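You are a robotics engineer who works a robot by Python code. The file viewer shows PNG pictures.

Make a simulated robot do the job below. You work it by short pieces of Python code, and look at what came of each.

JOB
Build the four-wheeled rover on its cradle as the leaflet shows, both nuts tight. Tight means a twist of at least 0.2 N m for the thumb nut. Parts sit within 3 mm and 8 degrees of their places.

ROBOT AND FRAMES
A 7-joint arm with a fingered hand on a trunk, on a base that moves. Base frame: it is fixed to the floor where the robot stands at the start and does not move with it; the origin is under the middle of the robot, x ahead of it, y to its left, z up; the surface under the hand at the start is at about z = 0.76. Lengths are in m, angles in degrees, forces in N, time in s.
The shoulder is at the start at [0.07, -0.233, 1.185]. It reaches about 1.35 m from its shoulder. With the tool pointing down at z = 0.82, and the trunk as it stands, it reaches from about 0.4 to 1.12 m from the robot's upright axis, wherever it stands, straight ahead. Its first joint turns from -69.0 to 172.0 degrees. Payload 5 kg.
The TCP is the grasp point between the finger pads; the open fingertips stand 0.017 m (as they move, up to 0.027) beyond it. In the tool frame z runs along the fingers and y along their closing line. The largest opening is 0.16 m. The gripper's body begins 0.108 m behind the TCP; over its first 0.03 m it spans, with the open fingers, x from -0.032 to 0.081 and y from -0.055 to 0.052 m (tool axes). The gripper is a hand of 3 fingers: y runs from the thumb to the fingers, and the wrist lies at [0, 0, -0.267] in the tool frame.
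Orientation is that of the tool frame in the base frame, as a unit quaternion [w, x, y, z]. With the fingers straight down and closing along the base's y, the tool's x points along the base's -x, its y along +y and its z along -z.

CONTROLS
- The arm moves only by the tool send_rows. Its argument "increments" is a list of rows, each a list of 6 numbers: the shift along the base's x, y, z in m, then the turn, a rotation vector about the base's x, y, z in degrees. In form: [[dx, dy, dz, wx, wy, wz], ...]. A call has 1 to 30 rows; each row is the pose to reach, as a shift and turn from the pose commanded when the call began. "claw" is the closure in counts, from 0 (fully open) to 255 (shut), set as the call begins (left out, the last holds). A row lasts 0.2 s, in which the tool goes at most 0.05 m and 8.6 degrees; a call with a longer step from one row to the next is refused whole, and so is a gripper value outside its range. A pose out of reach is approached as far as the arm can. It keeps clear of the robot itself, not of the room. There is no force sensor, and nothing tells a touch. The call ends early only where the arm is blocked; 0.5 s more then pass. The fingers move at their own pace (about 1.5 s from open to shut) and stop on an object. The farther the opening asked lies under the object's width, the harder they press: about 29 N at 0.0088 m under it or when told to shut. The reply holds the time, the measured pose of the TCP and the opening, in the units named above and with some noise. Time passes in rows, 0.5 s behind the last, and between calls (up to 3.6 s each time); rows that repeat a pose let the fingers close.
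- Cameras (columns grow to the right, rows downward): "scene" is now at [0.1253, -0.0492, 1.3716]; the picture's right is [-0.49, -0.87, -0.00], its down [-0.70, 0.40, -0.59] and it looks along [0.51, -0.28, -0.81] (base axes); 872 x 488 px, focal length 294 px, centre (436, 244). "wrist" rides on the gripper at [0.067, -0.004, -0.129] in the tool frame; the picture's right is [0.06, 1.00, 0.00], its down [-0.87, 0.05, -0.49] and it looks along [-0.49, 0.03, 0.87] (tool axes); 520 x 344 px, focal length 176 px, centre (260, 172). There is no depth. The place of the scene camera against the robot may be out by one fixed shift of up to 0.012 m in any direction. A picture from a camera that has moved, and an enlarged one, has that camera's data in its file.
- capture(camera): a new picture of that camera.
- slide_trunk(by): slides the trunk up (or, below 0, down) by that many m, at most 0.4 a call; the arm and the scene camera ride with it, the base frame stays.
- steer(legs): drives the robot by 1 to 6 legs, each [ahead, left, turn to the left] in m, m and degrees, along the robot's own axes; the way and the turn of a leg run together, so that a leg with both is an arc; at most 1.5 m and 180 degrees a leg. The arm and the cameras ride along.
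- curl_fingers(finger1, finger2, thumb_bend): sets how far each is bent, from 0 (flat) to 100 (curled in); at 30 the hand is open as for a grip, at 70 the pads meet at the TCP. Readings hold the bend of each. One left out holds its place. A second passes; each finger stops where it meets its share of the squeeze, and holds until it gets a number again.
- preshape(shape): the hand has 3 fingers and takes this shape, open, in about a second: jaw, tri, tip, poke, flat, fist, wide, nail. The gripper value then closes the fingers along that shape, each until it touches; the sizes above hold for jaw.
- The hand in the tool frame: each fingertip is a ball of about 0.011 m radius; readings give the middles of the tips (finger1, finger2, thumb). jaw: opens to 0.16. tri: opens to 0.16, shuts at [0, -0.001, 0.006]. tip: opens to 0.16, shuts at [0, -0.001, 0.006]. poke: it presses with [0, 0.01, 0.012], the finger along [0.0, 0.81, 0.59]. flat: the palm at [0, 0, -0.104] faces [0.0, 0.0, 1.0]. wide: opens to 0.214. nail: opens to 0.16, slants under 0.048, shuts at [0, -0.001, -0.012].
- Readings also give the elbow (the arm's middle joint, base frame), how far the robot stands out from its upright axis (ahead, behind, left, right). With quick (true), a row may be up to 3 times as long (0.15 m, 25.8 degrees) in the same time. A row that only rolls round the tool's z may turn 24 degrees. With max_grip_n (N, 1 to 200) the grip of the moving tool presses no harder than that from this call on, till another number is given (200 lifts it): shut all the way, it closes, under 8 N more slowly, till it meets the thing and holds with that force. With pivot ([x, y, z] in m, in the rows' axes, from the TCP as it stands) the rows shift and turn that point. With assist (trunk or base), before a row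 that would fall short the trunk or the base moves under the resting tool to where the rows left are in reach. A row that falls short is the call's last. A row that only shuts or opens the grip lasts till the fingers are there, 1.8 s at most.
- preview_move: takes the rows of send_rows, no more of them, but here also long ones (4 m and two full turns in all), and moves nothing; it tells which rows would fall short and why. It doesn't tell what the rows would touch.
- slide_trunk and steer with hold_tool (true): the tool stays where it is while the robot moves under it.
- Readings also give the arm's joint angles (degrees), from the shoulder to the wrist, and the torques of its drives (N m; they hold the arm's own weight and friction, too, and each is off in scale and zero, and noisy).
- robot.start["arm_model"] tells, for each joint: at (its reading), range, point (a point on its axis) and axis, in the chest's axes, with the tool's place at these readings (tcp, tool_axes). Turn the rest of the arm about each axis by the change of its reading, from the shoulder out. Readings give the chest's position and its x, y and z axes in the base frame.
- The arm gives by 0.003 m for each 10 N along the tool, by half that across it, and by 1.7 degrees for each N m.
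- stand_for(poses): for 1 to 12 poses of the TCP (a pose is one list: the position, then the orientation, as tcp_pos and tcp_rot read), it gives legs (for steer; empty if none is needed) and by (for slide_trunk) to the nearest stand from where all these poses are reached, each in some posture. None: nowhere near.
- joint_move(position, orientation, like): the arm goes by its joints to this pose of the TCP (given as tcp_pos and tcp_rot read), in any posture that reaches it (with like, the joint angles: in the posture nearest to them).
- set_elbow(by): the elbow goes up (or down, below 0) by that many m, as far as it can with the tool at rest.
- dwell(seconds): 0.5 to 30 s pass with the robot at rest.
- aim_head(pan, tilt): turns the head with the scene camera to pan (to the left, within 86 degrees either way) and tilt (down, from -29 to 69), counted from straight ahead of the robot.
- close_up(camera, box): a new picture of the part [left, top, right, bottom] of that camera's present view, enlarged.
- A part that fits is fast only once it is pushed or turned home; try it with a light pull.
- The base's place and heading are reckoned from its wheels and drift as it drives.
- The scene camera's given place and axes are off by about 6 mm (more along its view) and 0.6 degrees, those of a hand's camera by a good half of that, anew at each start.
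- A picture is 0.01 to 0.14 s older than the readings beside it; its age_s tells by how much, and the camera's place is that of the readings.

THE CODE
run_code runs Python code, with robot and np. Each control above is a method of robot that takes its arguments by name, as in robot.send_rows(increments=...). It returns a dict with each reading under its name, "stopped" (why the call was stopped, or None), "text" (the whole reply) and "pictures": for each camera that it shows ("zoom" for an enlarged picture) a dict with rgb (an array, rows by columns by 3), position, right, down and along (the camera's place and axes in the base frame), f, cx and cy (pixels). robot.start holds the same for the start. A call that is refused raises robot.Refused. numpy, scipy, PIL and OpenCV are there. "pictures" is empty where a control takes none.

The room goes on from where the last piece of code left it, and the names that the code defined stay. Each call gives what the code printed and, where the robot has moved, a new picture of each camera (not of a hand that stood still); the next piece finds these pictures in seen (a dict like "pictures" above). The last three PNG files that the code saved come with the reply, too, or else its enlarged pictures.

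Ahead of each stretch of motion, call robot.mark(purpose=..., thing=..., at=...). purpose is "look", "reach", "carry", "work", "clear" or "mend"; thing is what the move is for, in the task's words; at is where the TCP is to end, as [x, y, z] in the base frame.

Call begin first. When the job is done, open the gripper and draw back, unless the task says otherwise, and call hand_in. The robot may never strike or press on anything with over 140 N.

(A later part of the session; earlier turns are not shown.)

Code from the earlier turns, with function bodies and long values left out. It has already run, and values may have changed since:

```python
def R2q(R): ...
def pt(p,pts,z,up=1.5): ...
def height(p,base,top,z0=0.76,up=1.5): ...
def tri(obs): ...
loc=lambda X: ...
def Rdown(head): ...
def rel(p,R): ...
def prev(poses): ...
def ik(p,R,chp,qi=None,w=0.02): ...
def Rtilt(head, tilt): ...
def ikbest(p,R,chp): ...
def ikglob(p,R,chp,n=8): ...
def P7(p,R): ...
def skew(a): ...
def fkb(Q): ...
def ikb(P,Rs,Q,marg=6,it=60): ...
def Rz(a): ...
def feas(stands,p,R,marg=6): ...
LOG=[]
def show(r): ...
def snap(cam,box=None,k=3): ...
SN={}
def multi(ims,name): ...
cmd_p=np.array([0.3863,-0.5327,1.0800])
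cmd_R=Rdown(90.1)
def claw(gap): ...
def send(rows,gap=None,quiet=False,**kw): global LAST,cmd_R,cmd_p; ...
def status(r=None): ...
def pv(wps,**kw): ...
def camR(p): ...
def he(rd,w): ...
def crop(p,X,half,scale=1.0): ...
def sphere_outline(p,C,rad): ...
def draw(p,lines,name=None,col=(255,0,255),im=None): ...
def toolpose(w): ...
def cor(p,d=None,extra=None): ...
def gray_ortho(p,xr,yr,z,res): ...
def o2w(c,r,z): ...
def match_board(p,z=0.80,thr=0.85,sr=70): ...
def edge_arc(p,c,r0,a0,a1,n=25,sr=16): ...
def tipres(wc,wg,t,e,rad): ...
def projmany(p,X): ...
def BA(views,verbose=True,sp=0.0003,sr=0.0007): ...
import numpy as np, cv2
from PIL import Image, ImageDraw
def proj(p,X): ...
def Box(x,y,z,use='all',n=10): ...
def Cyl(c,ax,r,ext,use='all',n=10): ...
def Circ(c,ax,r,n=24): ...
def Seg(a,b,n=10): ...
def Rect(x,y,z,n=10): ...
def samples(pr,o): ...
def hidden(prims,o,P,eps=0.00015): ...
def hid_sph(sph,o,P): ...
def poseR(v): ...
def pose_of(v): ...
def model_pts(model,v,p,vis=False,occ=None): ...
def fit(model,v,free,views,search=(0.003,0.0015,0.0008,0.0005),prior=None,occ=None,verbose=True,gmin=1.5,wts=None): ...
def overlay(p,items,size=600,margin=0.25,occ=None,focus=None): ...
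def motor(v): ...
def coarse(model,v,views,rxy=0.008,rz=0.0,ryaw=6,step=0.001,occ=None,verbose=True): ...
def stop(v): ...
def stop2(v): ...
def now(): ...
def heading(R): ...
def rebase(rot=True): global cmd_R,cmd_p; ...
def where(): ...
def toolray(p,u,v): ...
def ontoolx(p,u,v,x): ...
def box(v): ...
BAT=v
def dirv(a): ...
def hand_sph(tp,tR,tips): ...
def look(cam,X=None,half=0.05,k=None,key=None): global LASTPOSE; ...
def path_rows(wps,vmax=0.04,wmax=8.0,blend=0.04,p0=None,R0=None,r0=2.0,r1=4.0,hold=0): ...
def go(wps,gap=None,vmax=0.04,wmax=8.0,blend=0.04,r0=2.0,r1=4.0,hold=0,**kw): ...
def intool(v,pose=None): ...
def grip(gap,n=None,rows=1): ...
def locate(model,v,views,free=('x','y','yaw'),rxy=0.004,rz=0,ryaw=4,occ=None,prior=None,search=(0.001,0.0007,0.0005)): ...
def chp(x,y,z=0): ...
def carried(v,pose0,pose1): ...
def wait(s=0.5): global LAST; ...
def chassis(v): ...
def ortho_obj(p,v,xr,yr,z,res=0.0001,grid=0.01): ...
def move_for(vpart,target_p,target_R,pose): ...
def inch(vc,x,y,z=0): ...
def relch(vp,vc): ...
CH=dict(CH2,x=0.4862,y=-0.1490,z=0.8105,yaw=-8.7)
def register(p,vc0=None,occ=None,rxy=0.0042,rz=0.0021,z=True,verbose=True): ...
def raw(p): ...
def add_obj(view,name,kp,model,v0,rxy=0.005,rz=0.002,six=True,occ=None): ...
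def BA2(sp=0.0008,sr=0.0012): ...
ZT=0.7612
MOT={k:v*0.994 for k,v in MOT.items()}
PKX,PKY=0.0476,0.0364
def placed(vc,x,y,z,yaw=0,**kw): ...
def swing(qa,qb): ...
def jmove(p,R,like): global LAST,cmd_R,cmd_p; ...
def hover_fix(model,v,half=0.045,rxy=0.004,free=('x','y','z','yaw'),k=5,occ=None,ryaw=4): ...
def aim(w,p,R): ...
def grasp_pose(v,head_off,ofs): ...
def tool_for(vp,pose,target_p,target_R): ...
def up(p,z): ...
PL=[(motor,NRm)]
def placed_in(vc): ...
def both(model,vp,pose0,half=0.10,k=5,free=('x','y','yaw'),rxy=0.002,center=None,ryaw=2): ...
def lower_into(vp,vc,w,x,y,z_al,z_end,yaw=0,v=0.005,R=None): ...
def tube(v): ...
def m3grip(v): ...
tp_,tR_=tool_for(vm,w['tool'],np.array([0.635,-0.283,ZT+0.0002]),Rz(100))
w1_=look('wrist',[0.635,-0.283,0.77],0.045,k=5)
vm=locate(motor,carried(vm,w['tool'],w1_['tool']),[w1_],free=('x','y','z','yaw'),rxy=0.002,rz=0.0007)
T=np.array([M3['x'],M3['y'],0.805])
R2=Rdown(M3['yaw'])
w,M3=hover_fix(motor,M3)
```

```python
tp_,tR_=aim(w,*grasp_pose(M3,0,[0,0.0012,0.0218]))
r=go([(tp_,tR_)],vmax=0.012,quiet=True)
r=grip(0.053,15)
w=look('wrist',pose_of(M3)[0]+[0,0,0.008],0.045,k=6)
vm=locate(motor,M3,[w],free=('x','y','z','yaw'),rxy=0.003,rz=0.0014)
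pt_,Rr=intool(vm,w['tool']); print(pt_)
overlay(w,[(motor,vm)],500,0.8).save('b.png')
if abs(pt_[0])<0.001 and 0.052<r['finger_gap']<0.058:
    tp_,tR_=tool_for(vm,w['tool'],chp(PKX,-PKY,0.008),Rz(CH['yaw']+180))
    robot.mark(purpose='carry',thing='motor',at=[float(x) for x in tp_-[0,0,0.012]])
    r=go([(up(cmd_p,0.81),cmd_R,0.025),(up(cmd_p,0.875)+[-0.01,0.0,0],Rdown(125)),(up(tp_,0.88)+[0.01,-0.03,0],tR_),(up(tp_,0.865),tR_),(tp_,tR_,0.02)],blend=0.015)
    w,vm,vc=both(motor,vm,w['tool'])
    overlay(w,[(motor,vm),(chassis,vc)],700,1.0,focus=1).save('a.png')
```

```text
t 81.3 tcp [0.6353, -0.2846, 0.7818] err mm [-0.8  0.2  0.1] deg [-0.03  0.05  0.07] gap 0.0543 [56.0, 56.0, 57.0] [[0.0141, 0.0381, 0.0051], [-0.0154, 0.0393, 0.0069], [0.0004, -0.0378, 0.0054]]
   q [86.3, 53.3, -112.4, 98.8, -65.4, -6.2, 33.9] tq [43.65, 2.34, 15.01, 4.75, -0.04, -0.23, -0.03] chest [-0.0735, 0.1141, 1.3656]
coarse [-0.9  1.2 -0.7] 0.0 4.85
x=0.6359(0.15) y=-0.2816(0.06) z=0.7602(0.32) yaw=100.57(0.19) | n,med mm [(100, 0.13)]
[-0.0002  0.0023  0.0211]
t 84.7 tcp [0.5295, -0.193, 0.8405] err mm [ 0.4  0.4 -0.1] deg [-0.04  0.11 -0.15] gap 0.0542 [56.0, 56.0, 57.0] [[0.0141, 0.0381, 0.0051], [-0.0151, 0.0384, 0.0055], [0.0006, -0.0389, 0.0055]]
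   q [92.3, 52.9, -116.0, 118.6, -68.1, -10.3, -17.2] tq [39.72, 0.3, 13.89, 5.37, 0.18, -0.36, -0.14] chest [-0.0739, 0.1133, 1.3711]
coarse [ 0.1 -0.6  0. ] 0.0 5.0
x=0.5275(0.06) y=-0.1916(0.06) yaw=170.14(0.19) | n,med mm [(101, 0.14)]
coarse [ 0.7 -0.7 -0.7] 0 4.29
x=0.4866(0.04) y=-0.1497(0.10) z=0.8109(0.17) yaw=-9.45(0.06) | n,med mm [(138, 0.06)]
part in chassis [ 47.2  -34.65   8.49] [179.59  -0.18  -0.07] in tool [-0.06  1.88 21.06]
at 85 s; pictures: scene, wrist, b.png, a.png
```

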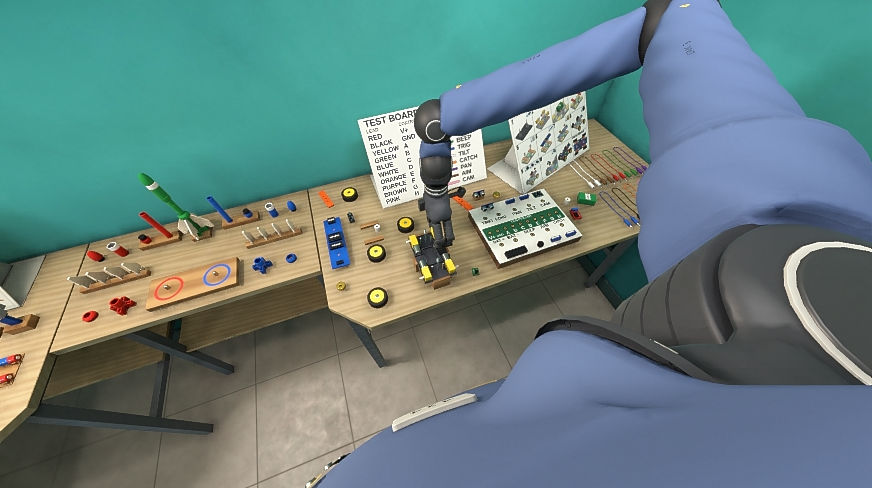

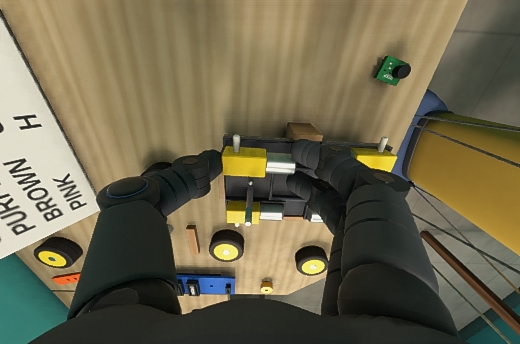

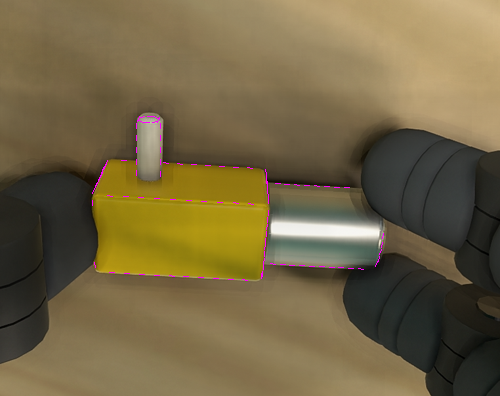

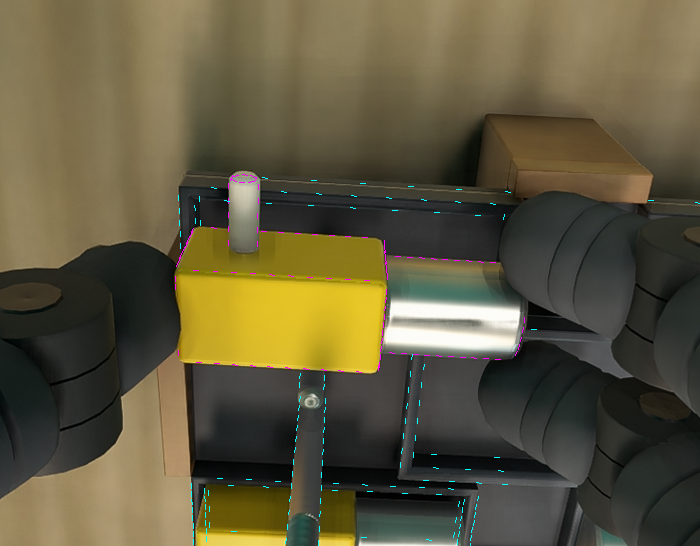

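```python
r=lower_into(vm,vc,w,PKX,-PKY,0.004,-0.003,yaw=180)
w,vm,vc=both(motor,vm,w['tool'])
overlay(w,[(motor,vm),(chassis,vc)],600,0.6,focus=1).save('a.png')
```

```text
t 86.1 tcp [0.5289, -0.1943, 0.8301] err mm [-0.2  0.8  1. ] deg [ 0.05  0.12 -0.07] gap 0.0543 [56.0, 56.0, 57.0] [[0.0141, 0.0381, 0.0051], [-0.0146, 0.0387, 0.0062], [0.0006, -0.0389, 0.0055]]
   q [91.3, 52.9, -116.3, 118.1, -67.3, -11.3, -18.3] tq [38.84, -0.25, 12.85, 5.13, 0.09, -0.38, -0.13] chest [-0.0741, 0.1132, 1.3712]
coarse [0.1 0.1 0. ] 0.0 5.35
x=0.5269(0.06) y=-0.1922(0.07) yaw=170.99(0.21) | n,med mm [(100, 0.13)]
coarse [ 0.7  1.4 -0.7] 0 4.22
x=0.4862(0.03) y=-0.1479(0.09) z=0.8109(0.13) yaw=-9.47(0.06) | n,med mm [(141, 0.06)]
part in chassis [ 47.4  -37.01  -2.09] [-179.54    0.1     0.06] in tool [-0.18  1.78 21.06]
at 86 s; pictures: scene, wrist, a.png
```

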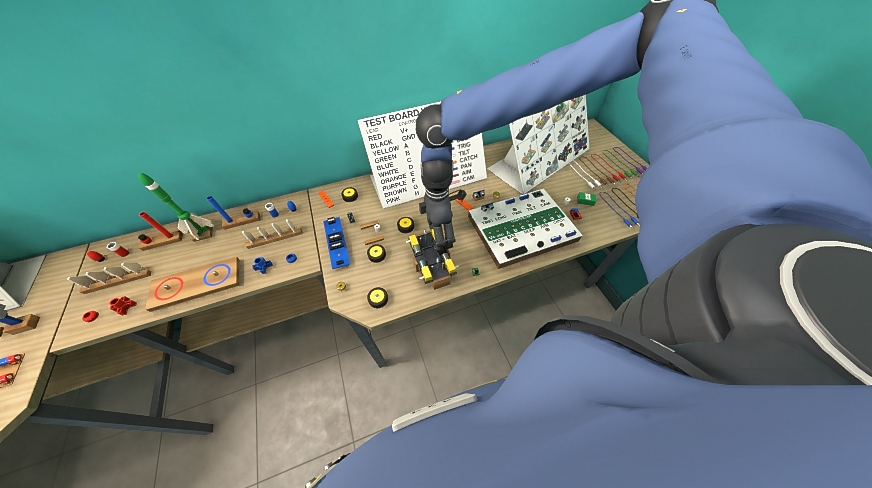

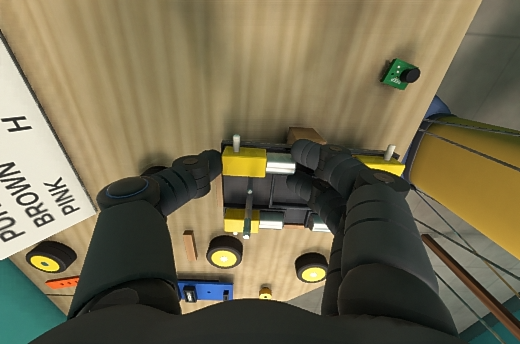

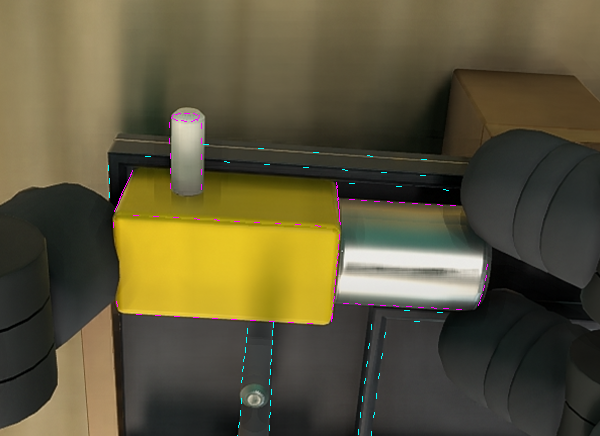

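```python
robot.mark(purpose='clear',thing='motor',at=[float(x) for x in cmd_p+[0,-0.03,0.07]])
r=grip(0.069)
PL.append((motor,placed(CH,PKX,-PKY,-0.006,180,side=1,**MOT)))
V=[cor(SN[k]) for k in ['w1','s1','s3','w2']]
v=dict(BAT,z=ZT,H=0.027,W=0.035)
v=coarse(box,v,V,rxy=0.004,ryaw=2); v=fit(box,v,['x','y','yaw','L','W','H'],V,search=(0.002,0.0015,0.001)); BAT=v
multi([overlay(p,[(box,v)],300) for p in V],'a.png')
B=np.array([BAT['x'],BAT['y'],0.0]); Rb=Rdown(BAT['yaw']+90); C=chp(0,0); Rc=Rdown(CH['yaw']+90)
there=[(up(cmd_p,0.89),cmd_R),(up(B,0.87),Rb),(up(B,0.79),Rb)]
pv(there); pv(there+[(up(B,0.88),Rb),(up(C,0.92),Rc),(up(C,0.83),Rc)]); pv(there+[(up(B,0.88),Rb),(up(C,0.92),Rc),(up(C,0.83),Rc),([0.6,0.0,0.85],Rc)])
```

```text
t 87.3 tcp [0.5291, -0.1943, 0.8299] err mm [-0.   0.8  0.8] deg [ 0.05  0.12 -0.07] gap 0.0696 [53.0, 52.0, 53.0] [[0.0151, 0.0455, 0.0066], [-0.0156, 0.0483, 0.0059], [0.0003, -0.0462, 0.0051]]
   q [91.3, 52.9, -116.3, 118.1, -67.3, -11.3, -18.3] tq [38.63, 0.08, 13.28, 6.05, 0.07, -0.3, -0.12] chest [-0.0739, 0.1132, 1.3711]
coarse [-1.  1.  0.] 0.0 11.69
x=0.4412(0.11) y=-0.7687(0.13) yaw=47.21(0.21) L=0.0576(0.12) W=0.0358(0.26) H=0.0259(0.30) | n,med mm [(76, 0.18), (57, 0.23), (44, 0.25), (37, 0.26)]
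22 every row is in reach
21 every row is in reach
23 every row is in reach
at 87 s; pictures: scene, wrist, a.png
```

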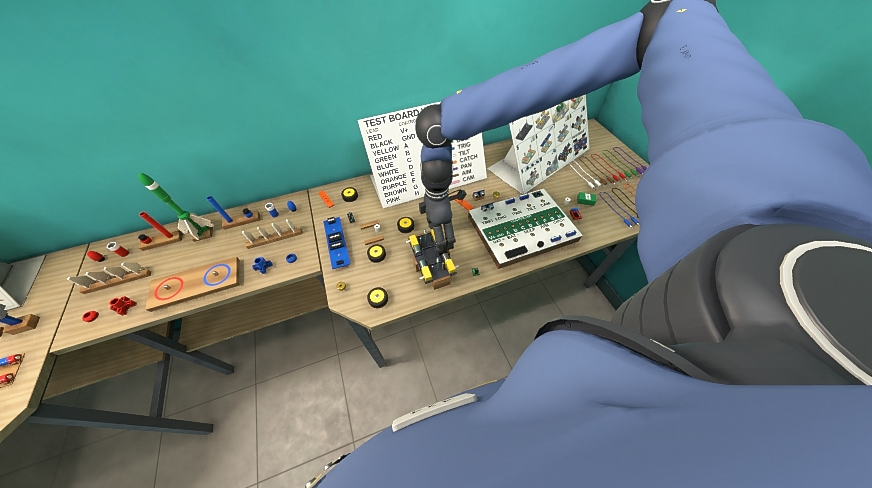

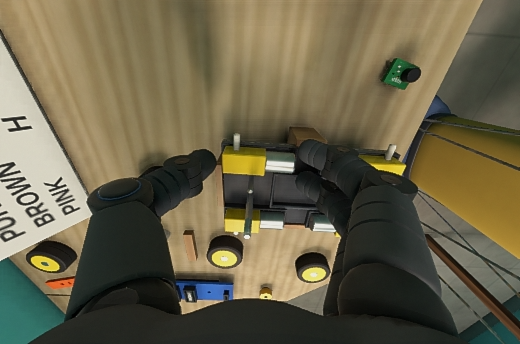

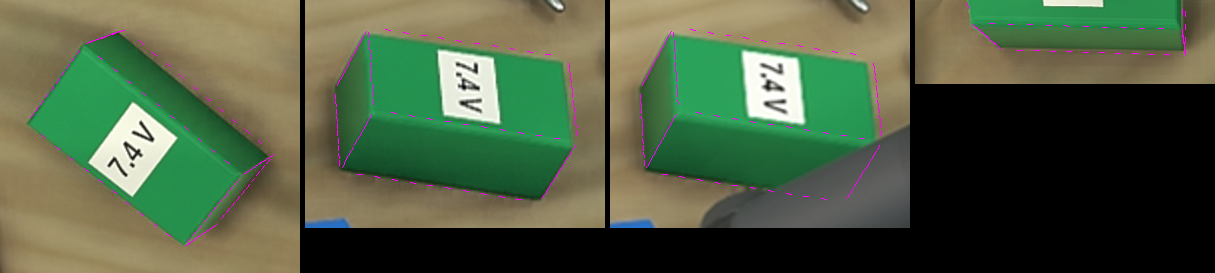

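```python
B=np.array([0.4408,-0.7672,0]); Rb=Rdown(137.2)
robot.mark(purpose='reach',thing='battery',at=[0.4408,-0.7672,0.785])
r=go([(cmd_p+[0,0,0.025],cmd_R,0.025),(up(cmd_p,0.885)+[0,-0.02,0],cmd_R),(up(B,0.885)+[0,0.05,0],Rb),(up(B,0.855),Rb)],vmax=0.045,blend=0.025)
LAST=robot.preshape(shape='nail'); LOG.append(LAST); status()
r=go([(up(B,0.82),Rb)],gap=0.044,vmax=0.008)
w=look('wrist',up(B,0.79),0.075,k=4,key='w15'); s=look('scene',up(B,0.81),0.08,key='s15')
sc=look('scene',chp(0,0),0.1,key='s15c')
multi([Image.fromarray(w['rgb']),Image.fromarray(s['rgb']).resize((s['rgb'].shape[1]*2,s['rgb'].shape[0]*2),Image.BICUBIC)],'a.png')
```

```text
t 91.1 tcp [0.4405, -0.7672, 0.8548] err mm [-0.3  0.  -0.2] deg [ 0.15 -0.06  0.09] gap 0.069 [53.0, 53.0, 53.0] [[0.0151, 0.0455, 0.0066], [-0.0146, 0.045, 0.0059], [0.0008, -0.0475, 0.0053]]
   q [88.8, 88.2, -107.9, 82.3, -70.8, 2.2, -52.8] tq [19.0, 1.66, 15.17, 1.76, 0.16, -0.2, -0.14] chest [-0.0752, 0.1102, 1.3728]
t 92.0 tcp [0.4407, -0.7676, 0.8551] err mm [-0.1 -0.4  0.1] deg [ 0.15 -0.06  0.19] gap 0.1579 [31.0, 31.0, 32.0] [[0.0148, 0.0885, 0.0068], [-0.015, 0.0894, 0.0068], [0.0001, -0.0907, 0.0059]]
   q [88.8, 88.2, -107.9, 82.2, -70.8, 2.2, -52.8] tq [18.99, 1.66, 15.07, 2.01, 0.1, -0.29, -0.16] chest [-0.0753, 0.1105, 1.3728]
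t 94.1 tcp [0.4416, -0.7676, 0.8202] err mm [ 0.8 -0.4  0.2] deg [0.   0.   0.19] gap 0.0504 [63.0, 63.0, 42.0] [[0.015, 0.0333, -0.0115], [-0.0141, 0.0325, -0.0114], [0.0, -0.0347, -0.0098]]
   q [85.4, 86.8, -109.2, 81.1, -66.3, 3.0, -52.3] tq [19.24, 4.5, 14.06, 1.59, 0.13, -0.35, -0.17] chest [-0.0752, 0.1104, 1.3728]
at 94 s; pictures: scene, wrist, a.png
```

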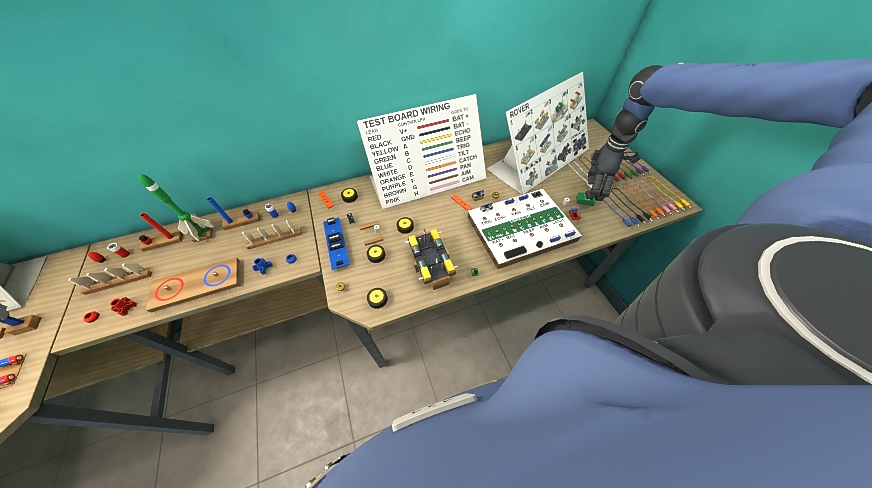

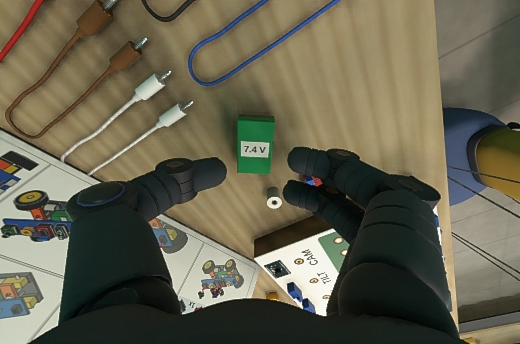

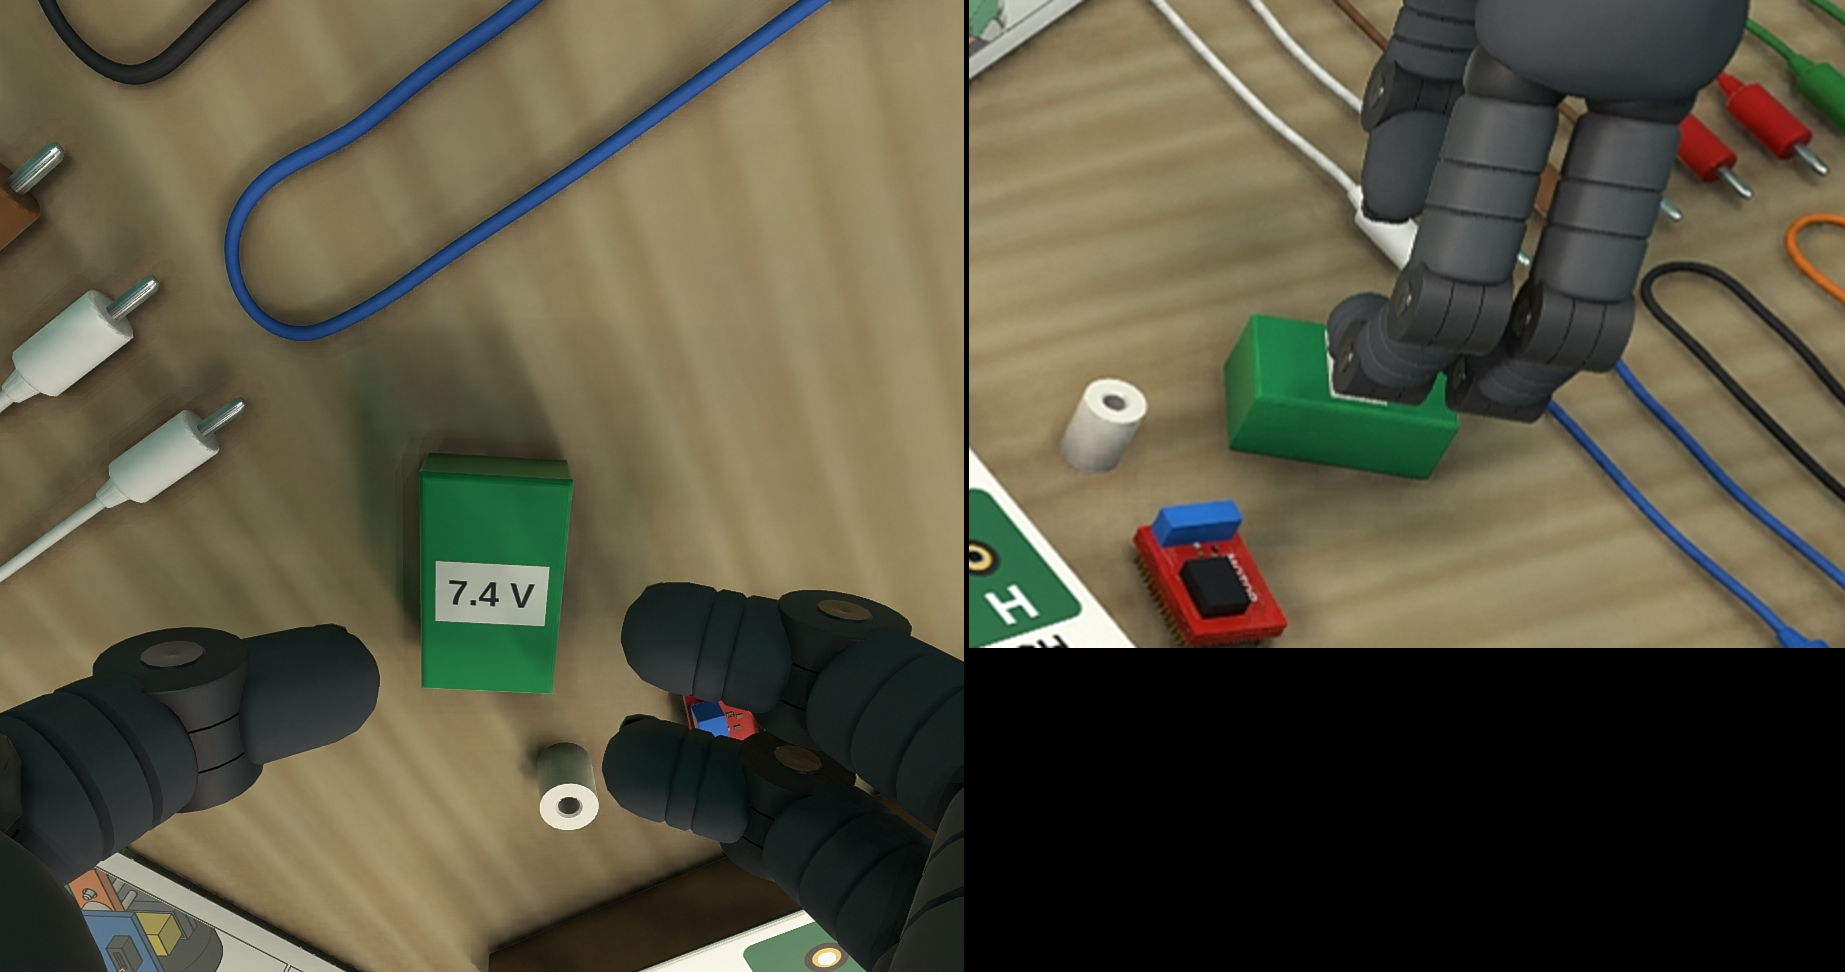

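```python
wz=snap('wrist',[185,135,335,215],6)
tp,tR=toolpose(wz); wc=cor(wz)
tipsN=np.array([[0.015,0.0329,-0.0114],[-0.015,0.0329,-0.0114],[0,-0.0347,-0.0098]])
im=draw(wc,[sphere_outline(wc,tp+tR@t,0.011) for t in tipsN]); im=im.resize((im.width*3//2,im.height*3//2),Image.BICUBIC); im.save('a.png')
v=dict(BAT,L=0.056,W=0.034,H=0.024,z=ZT)
v=locate(box,v,[w],free=('x','y','yaw'),rxy=0.004)
v=fit(box,v,['x','y','yaw','L','W','H'],[w,s,cor(SN['s1'])],search=(0.0015,0.001,0.0007)); BAT=v
sr=register(sc,z=False,occ=PL)
for m,vv in PL:
    q=fit(motor,vv,['x','y','z','yaw'],[sr],search=(0.001,0.0006),occ=[(chassis,CH)],prior=dict(x=0.0007,y=0.0007),verbose=False); print(*relch(q,CH))
multi([overlay(w,[(box,v)],450),overlay(s,[(box,v)],450),overlay(sr,PL,550,0.2)],'b.png')
```

```text
coarse [ 0.2 -1.2  0. ] 0.0 3.17
x=0.4410(0.09) y=-0.7697(0.10) yaw=47.17(0.30) | n,med mm [(50, 0.12)]
x=0.4417(0.11) y=-0.7697(0.10) yaw=47.16(0.29) L=0.0569(0.20) W=0.0356(0.21) H=0.0226(0.20) | n,med mm [(58, 0.09), (43, 0.47), (48, 0.29)]
x=0.4855(0.05) y=-0.1492(0.04) yaw=-9.47(0.04) | n,med mm [(350, 0.12)]
[-47.46 -36.33  -6.34] [1.18 0.   0.  ]
[-47.52  36.32  -5.45] [0.09 0.   0.  ]
[47.55 36.39 -5.11] [179.83   0.     0.  ]
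[ 47.69 -36.06  -5.52] [179.57   0.     0.  ]
at 94 s; pictures: a.png, b.png
```

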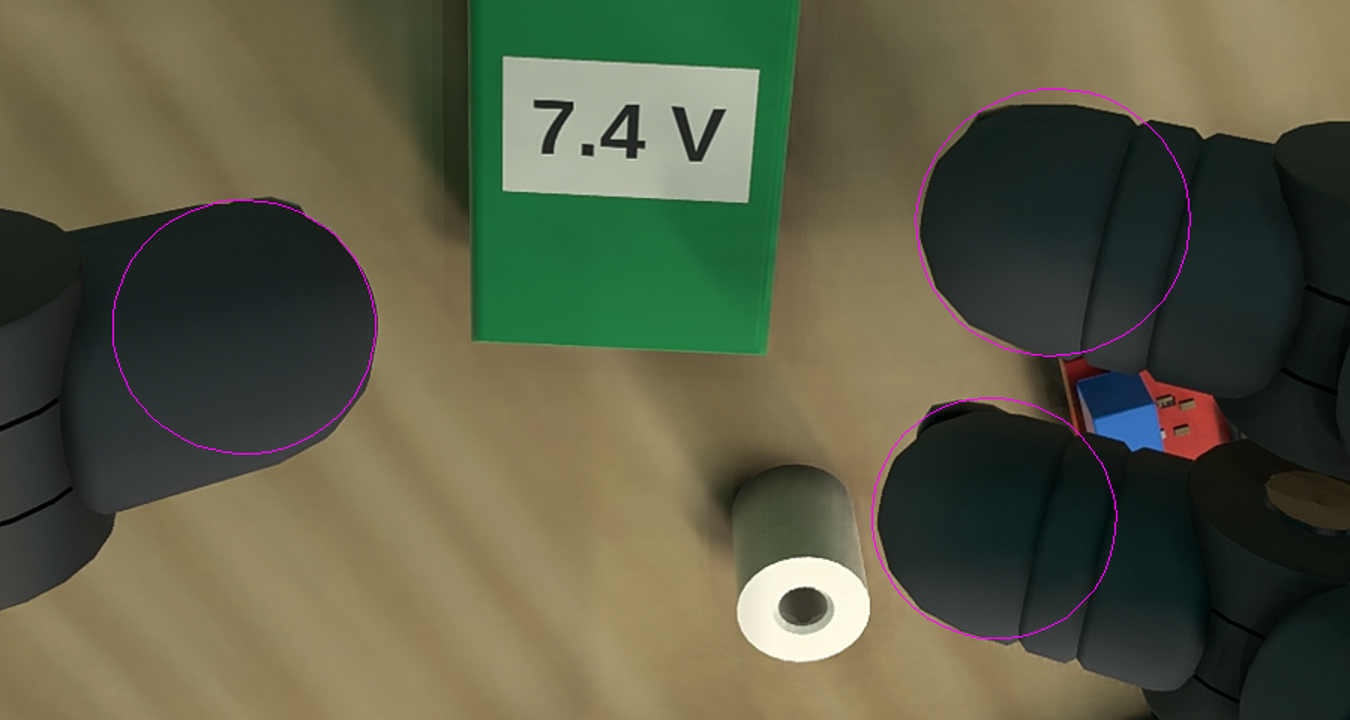

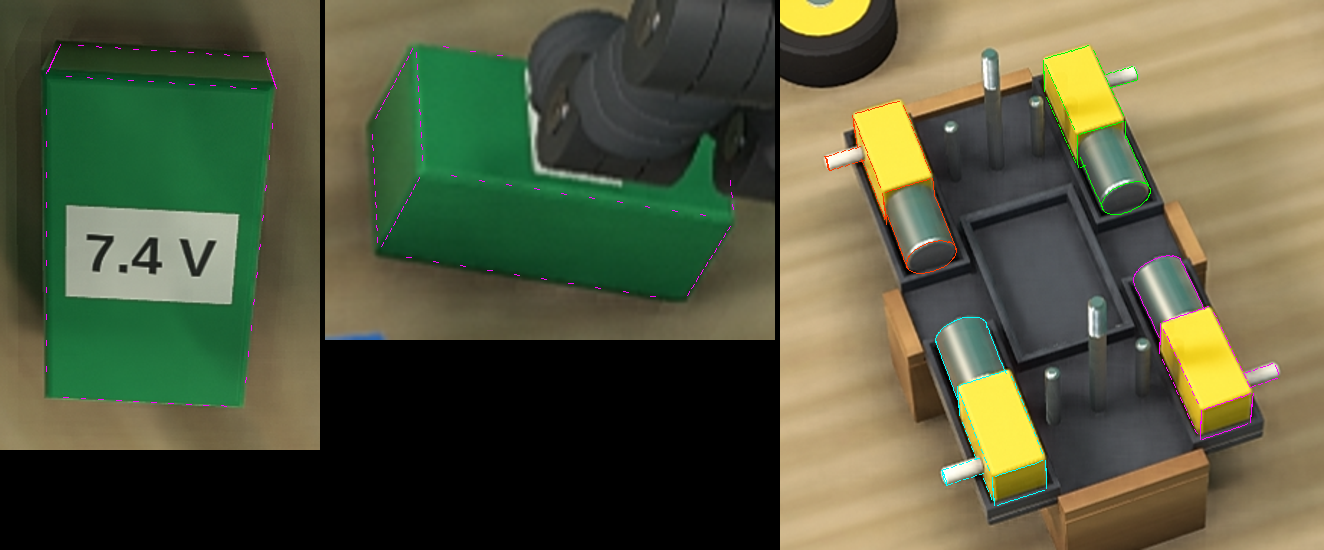

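```python
for nm,(u,v_),x0 in [('f2 corner',(932,405),-0.015),('f2 front',(918,428),-0.015),('f1',(980,115),0.015),('thumb',(301,206),0),('thumb2',(270,198),0)]:
    print(nm,[ontoolx(wz,u/1.5,v_/1.5,x0+dx).round(4) for dx in (0.003,0.005,0.007)])
for nm,(u,v_),x in [('thumb dip',(172,654),0.013),('f1 dip',(844,610),0.028)]:
    print(nm,ontoolx(SN['w15'],u,v_,x))
Image.fromarray(crop(cor(SN['s3']),toolpose(SN['w3b'])[0]+toolpose(SN['w3b'])[1]@np.array([0,-0.055,0.003]),(45,45),7)['rgb']).save('a.png')
```

```text
f2 corner [array([-0.012 ,  0.0289,  0.0031]), array([-0.01  ,  0.0281, -0.0002]), array([-0.008 ,  0.0274, -0.0035])]
f2 front [array([-0.012 ,  0.0269, -0.0013]), array([-0.01  ,  0.0262, -0.0045]), array([-0.008 ,  0.0255, -0.0077])]
f1 [array([0.018 , 0.0292, 0.0048]), array([ 0.02  ,  0.028 , -0.0004]), array([ 0.022 ,  0.0268, -0.0057])]
thumb [array([ 0.003 , -0.0338,  0.009 ]), array([ 0.005 , -0.0328,  0.0048]), array([ 0.007 , -0.0318,  0.0006])]
thumb2 [array([ 0.003 , -0.037 ,  0.0105]), array([ 0.005 , -0.036 ,  0.0062]), array([ 0.007 , -0.0349,  0.002 ])]
thumb dip [ 0.013  -0.0548 -0.0259]
f1 dip [ 0.028   0.054  -0.0265]
at 94 s; pictures: a.png
```

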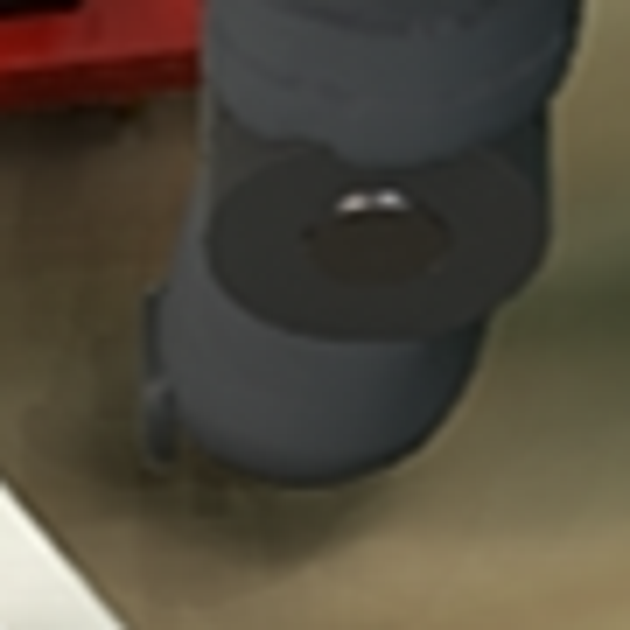

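```python
BAT.update(L=0.057,W=0.035,H=0.0238,z=ZT)
BAT=locate(box,BAT,[w],free=('x','y','yaw'),rxy=0.001,ryaw=0)
tp_,tR_=aim(w,*grasp_pose(BAT,90,[0,-0.0009,0.0238-0.004+0.002]))
r=go([(tp_,tR_)],vmax=0.015)
r=grip(0,10)
def nail_sph(tp,tR,tips):
    out=[]
    for i,t in enumerate(tips):
        x=[0.015,-0.015,0][i]; sg=1 if i<2 else -1; y=abs(t[1]); tip=np.array([x,t[1],t[2]])
        dip=np.array([x,sg*(y+0.021),-0.026]); pip=np.array([x,sg*(y+0.045),-0.058]); base=np.array([x,sg*0.04,-0.11])
        for a,b,r0,r1 in [(tip,dip,0.012,0.016),(dip,pip,0.016,0.019),(pip,base,0.019,0.018)]:
            for s in np.linspace(0,1,6): out.append((tp+tR@(a+(b-a)*s),r0+(r1-r0)*s))
    return out
jaw_sph=hand_sph
def hand_sph(tp,tR,tips): return (nail_sph(tp,tR,tips)+jaw_sph(tp,tR,tips)[-12:]) if tips[0][2]<-0.003 else jaw_sph(tp,tR,tips)
w=look('wrist',pose_of(BAT)[0]+[0,0,0.015],0.05,k=5); s=look('scene',pose_of(BAT)[0]+[0,0,0.015],0.06)
vb=locate(box,BAT,[w],free=('x','y','z','yaw'),rxy=0.003,rz=0.0007); print(intool(vb,w['tool'])[0])
multi([overlay(w,[(box,vb)],700,0.8),overlay(s,[(box,vb)],600,0.8)],'a.png')
```

```text
coarse [-0.3 -1.   0. ] 0 3.85
x=0.4412(0.10) y=-0.7705(0.11) yaw=47.50(0.29) | n,med mm [(61, 0.18)]
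t 95.9 tcp [0.4407, -0.771, 0.782] err mm [ 0.4 -0.8 -0.3] deg [0.04 0.12 0.06] gap 0.0426 [63.0, 64.0, 50.0] [[0.0149, 0.0318, -0.0118], [-0.0153, 0.0324, -0.0117], [0.0002, -0.0346, -0.013]]
   q [81.7, 85.0, -110.4, 78.8, -61.6, 4.4, -52.7] tq [20.93, 7.3, 14.24, 1.36, 0.11, -0.29, 0.17] chest [-0.0751, 0.1104, 1.3728]
t 97.3 tcp [0.4395, -0.7696, 0.7817] err mm [-0.8  0.6 -0.6] deg [0.14 0.17 0.21] gap 0.0264 [69.0, 69.0, 53.0] [[0.0156, 0.0229, -0.0106], [-0.0158, 0.0234, -0.0121], [0.0004, -0.0268, -0.0131]]
   q [81.7, 85.1, -110.4, 78.9, -61.6, 4.3, -52.7] tq [21.06, 8.49, 13.19, 1.47, 0.13, -0.28, -0.16] chest [-0.0751, 0.1105, 1.3728]
coarse [0.5 0.5 0.7] 0.0 3.67
x=0.4411(0.11) y=-0.7708(0.10) z=0.7637(0.25) yaw=47.86(0.24) | n,med mm [(56, 0.04)]
[ 0.0007 -0.002   0.0194]
at 97 s; pictures: scene, wrist, a.png
```

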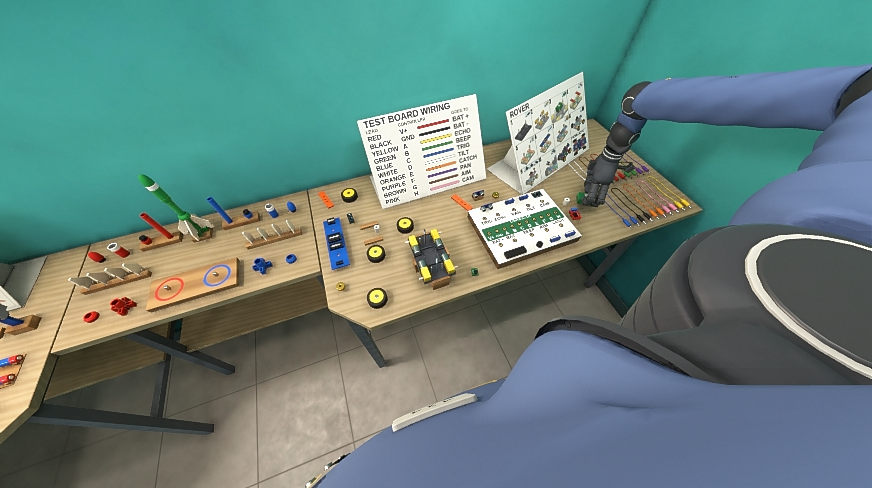

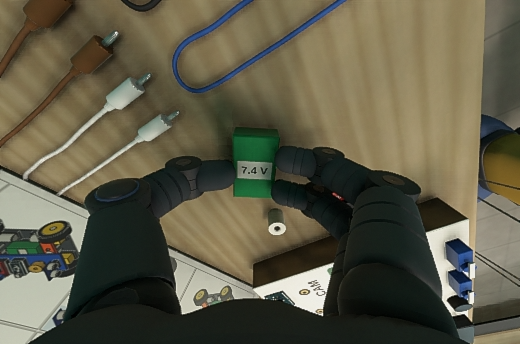

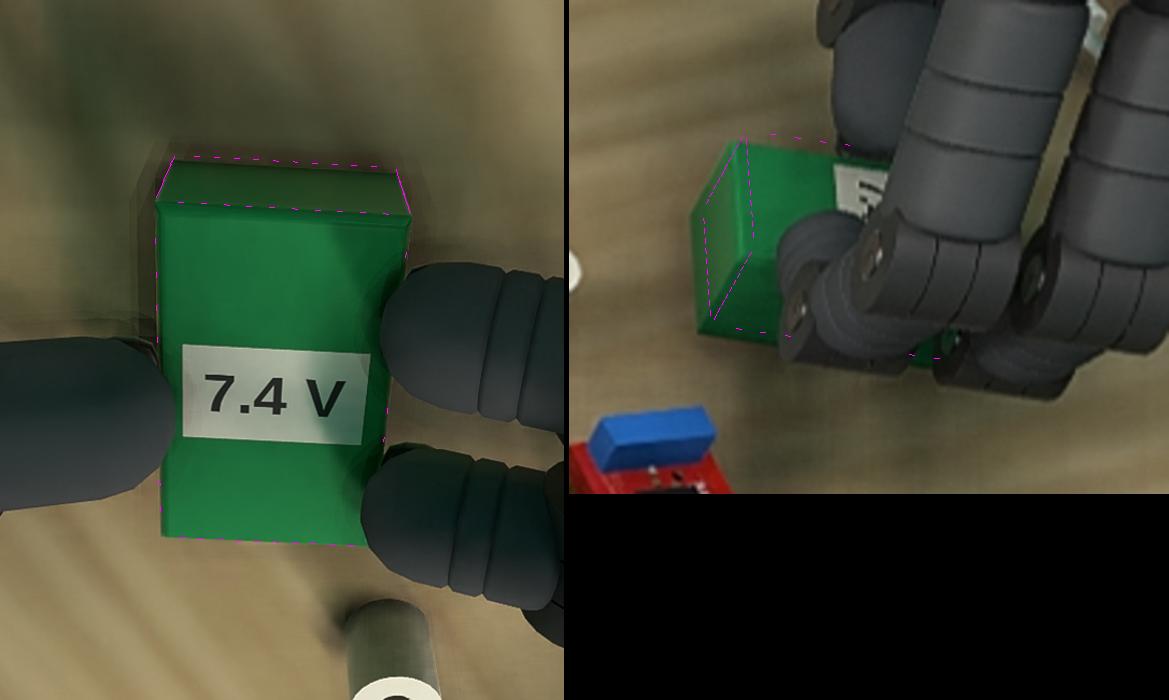

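```python
zb_=w['tool'][0][2]-0.0211
d=pose_of(vb)[0]+[0,0,0.024]-w['position']; k=(zb_+0.024-w['position'][2])/d[2]; p=w['position']+d*k
vb=dict(vb,x=p[0],y=p[1],z=zb_,L=vb['L']*k,W=vb['W']*k)
vb=fit(box,vb,['x','y','yaw','L','W','H'],[w],search=(0.0007,0.0005)); print(intool(vb,w['tool'])[0])
robot.mark(purpose='carry',thing='battery',at=[0.4857,-0.1492,0.827])
r=go([(cmd_p+[0,0,0.016],cmd_R)],vmax=0.008)
w2_=look('wrist',pose_of(vb)[0]+[0,0,0.03],0.05,k=5)
vb2=locate(box,carried(vb,w['tool'],w2_['tool']),[w2_],free=('x','y','z','yaw','pitch','roll'),rxy=0.002,rz=0.002); print(intool(vb2,w2_['tool'])[0])
overlay(w2_,[(box,vb2)],600,0.8).save('a.png')
```

```text
x=0.4417(0.38) y=-0.7701(0.42) yaw=47.85(0.24) L=0.0577(0.50) W=0.0356(0.31) H=0.0238(1.03) | n,med mm [(56, 0.04)]
[-0.0002 -0.0019  0.0211]
t 98.5 tcp [0.4406, -0.7703, 0.7986] err mm [ 0.3 -0.1  0.3] deg [0.19 0.06 0.06] gap 0.0262 [69.0, 69.0, 53.0] [[0.0156, 0.0229, -0.0106], [-0.0158, 0.0234, -0.0121], [0.0004, -0.0268, -0.0131]]
   q [82.6, 85.9, -109.2, 79.6, -63.6, 3.8, -53.0] tq [19.76, 6.37, 14.4, 0.92, 0.05, -0.22, -0.11] chest [-0.0751, 0.1103, 1.3728]
coarse [0.1 0.1 0.1] 0.0 3.94
x=0.4422(0.21) y=-0.7706(0.21) z=0.7761(0.29) yaw=47.88(0.30) pitch=-0.88(0.31) roll=-0.59(0.61) | n,med mm [(55, 0.07)]
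[-0.0009 -0.0021  0.0219]
at 99 s; pictures: scene, wrist, a.png
```

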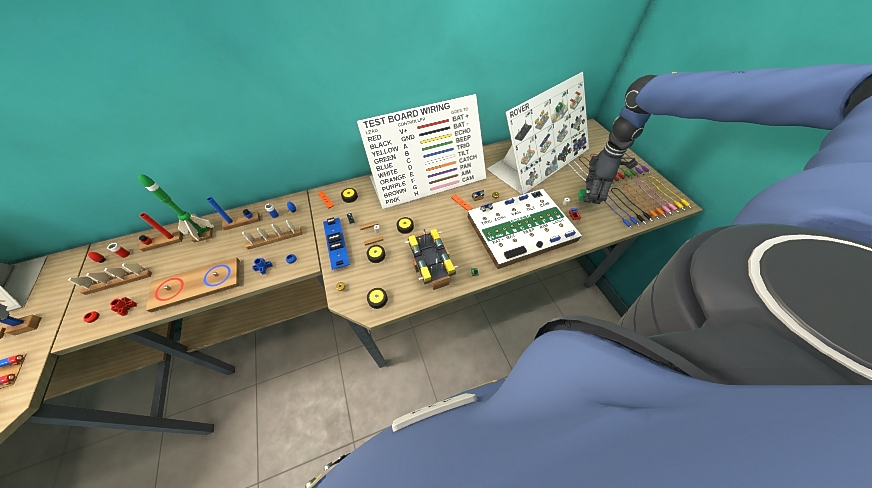

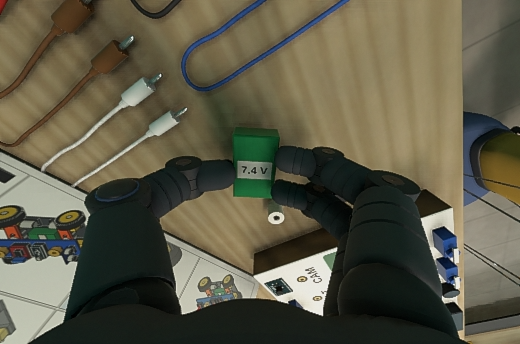

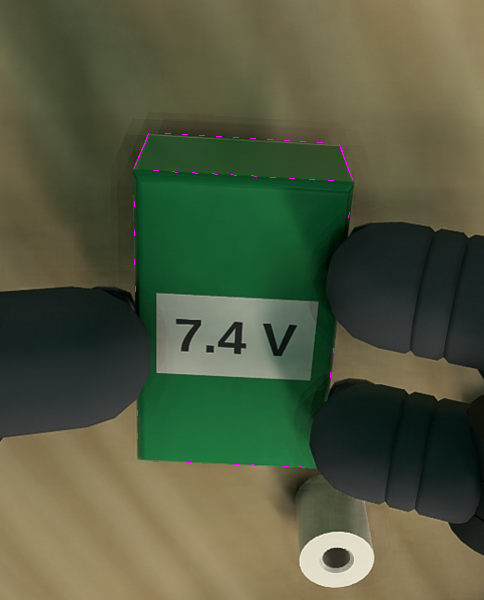

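```python
wl=look('wrist',None,k=4,key='w16')
Image.fromarray(wl['rgb']).crop((0,680,1100,1376)).rotate(180).save('b.png')
CH.update(yaw=-9.45,x=0.4857,y=-0.1492); PL=[(motor,placed(CH,sx*PKX,sy*PKY,-0.006,0 if sx<0 else 180,side=(sy if sx<0 else -sy),**MOT)) for sx in (-1,1) for sy in (-1,1)]
tp_,tR_=tool_for(vb2,w2_['tool'],chp(0,0,0.010),Rz(CH['yaw']))
wps=[(up(cmd_p,0.83),cmd_R,0.02),(up(cmd_p,0.885)+[0,0.04,0],cmd_R,0.035),(up(tp_,0.915)+[-0.01,-0.06,0],tR_),(up(tp_,0.915),tR_,0.025),(up(tp_,0.87),tR_,0.025),(tp_,tR_,0.015)]
r=go(wps,blend=0.02,r0=3)
w,vb,vc=both(box,vb2,w2_['tool'],free=('x','y','z','yaw','pitch','roll'))
overlay(w,[(box,vb),(chassis,vc)]+PL,800,1.0,focus=1).save('a.png')
```

```text
t 104.4 tcp [0.4853, -0.1472, 0.8433] err mm [-0.2  0.  -0.1] deg [-0.23 -0.06  0.04] gap 0.0001 [77.0, 77.0, 85.0] [[0.0148, 0.0041, -0.0127], [-0.0152, 0.0043, -0.0132], [-0.0003, -0.0081, -0.0141]]
   q [91.6, 50.2, -116.4, 124.2, -68.1, -12.4, 80.8] tq [39.01, -0.86, 12.94, 6.68, 0.03, -0.26, -0.14] chest [-0.073, 0.1142, 1.3733]
coarse [ 0.8 -1.3  0. ] -2.0 2.56
x=0.4856(0.43) y=-0.1494(0.72) z=0.8217(1.50) yaw=-10.49(1.74) pitch=1.93(1.42) roll=0.21(1.01) | n,med mm [(28, 0.21)]
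coarse [ 0.7 -1.4 -0.7] 0 4.33
x=0.4863(0.03) y=-0.1505(0.03) z=0.8108(0.11) yaw=-9.43(0.03) | n,med mm [(200, 0.06)]
part in chassis [-0.87  0.98 10.85] [-1.05  1.93  0.21] in tool [-0.91 -2.85 21.6 ]
at 120 s; pictures: scene, wrist, b.png, a.png
```

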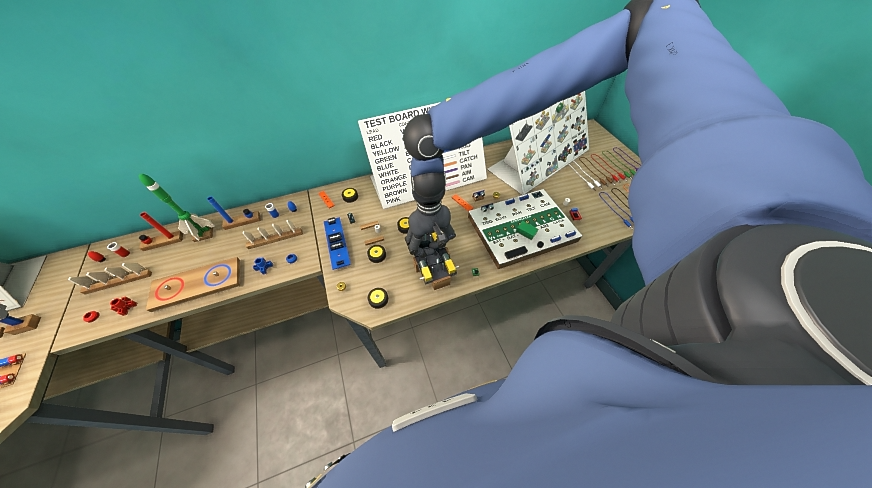

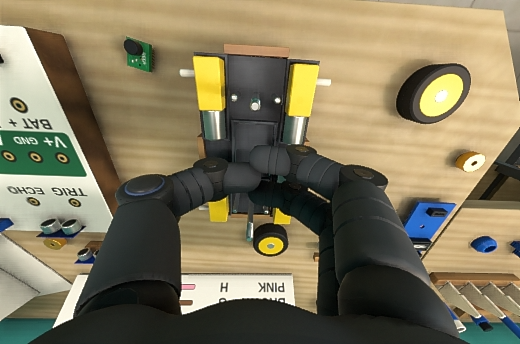

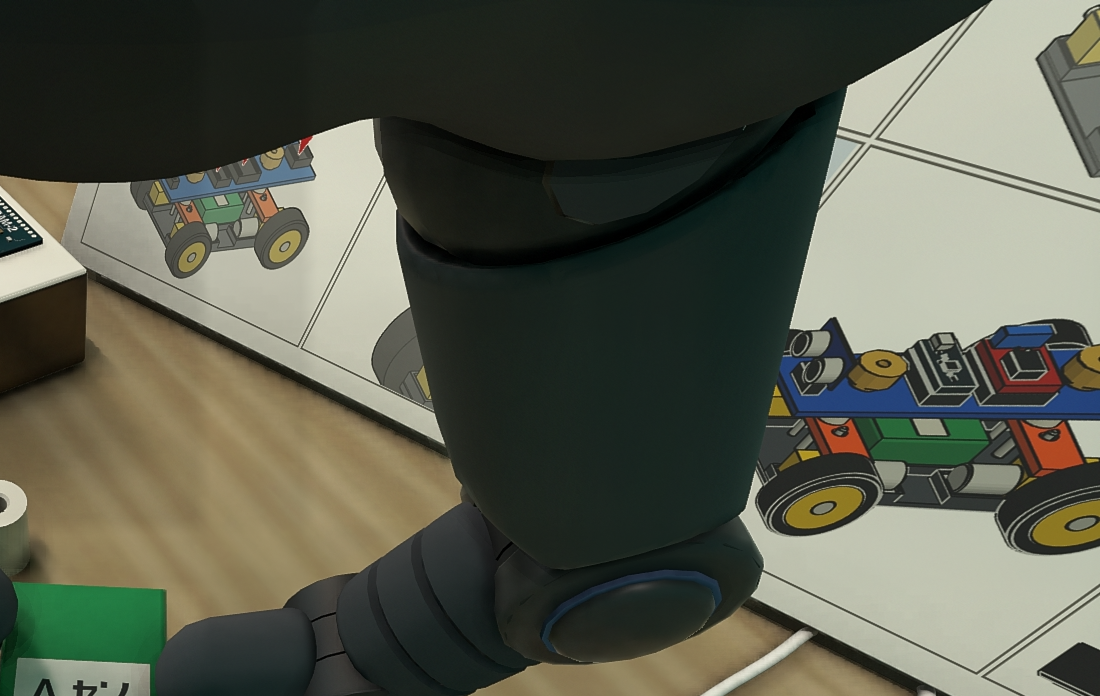

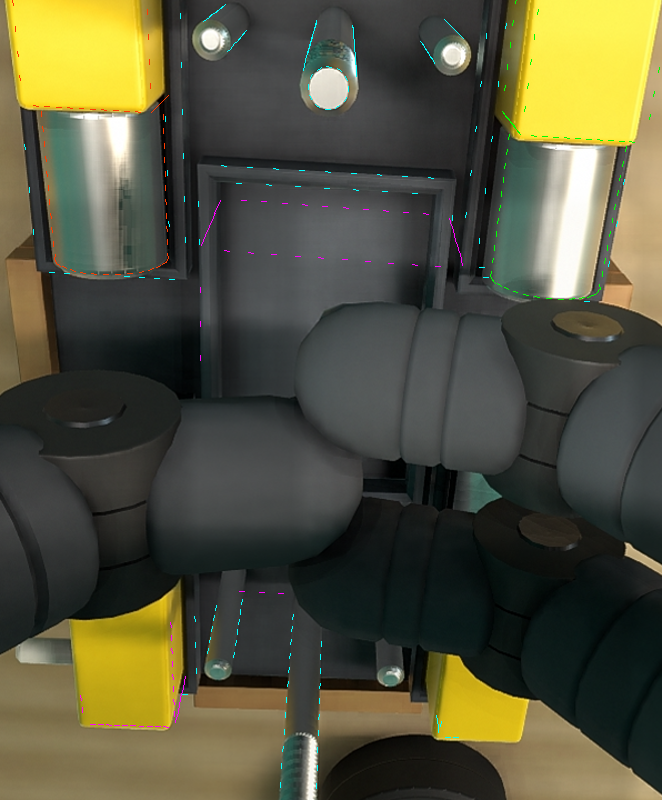

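```python
s=look('scene',[[0.45,-0.48,0.8]],0.17,key='s17')
im=Image.fromarray(s['rgb']); im.resize((int(im.width*1.3),int(im.height*1.3)),Image.BICUBIC).save('a.png')
print(len(match_board(SN['s17'])))
Image.new('RGB',(8,8)).save('b.png')
```

```text
71
at 126 s; pictures: a.png, b.png
```

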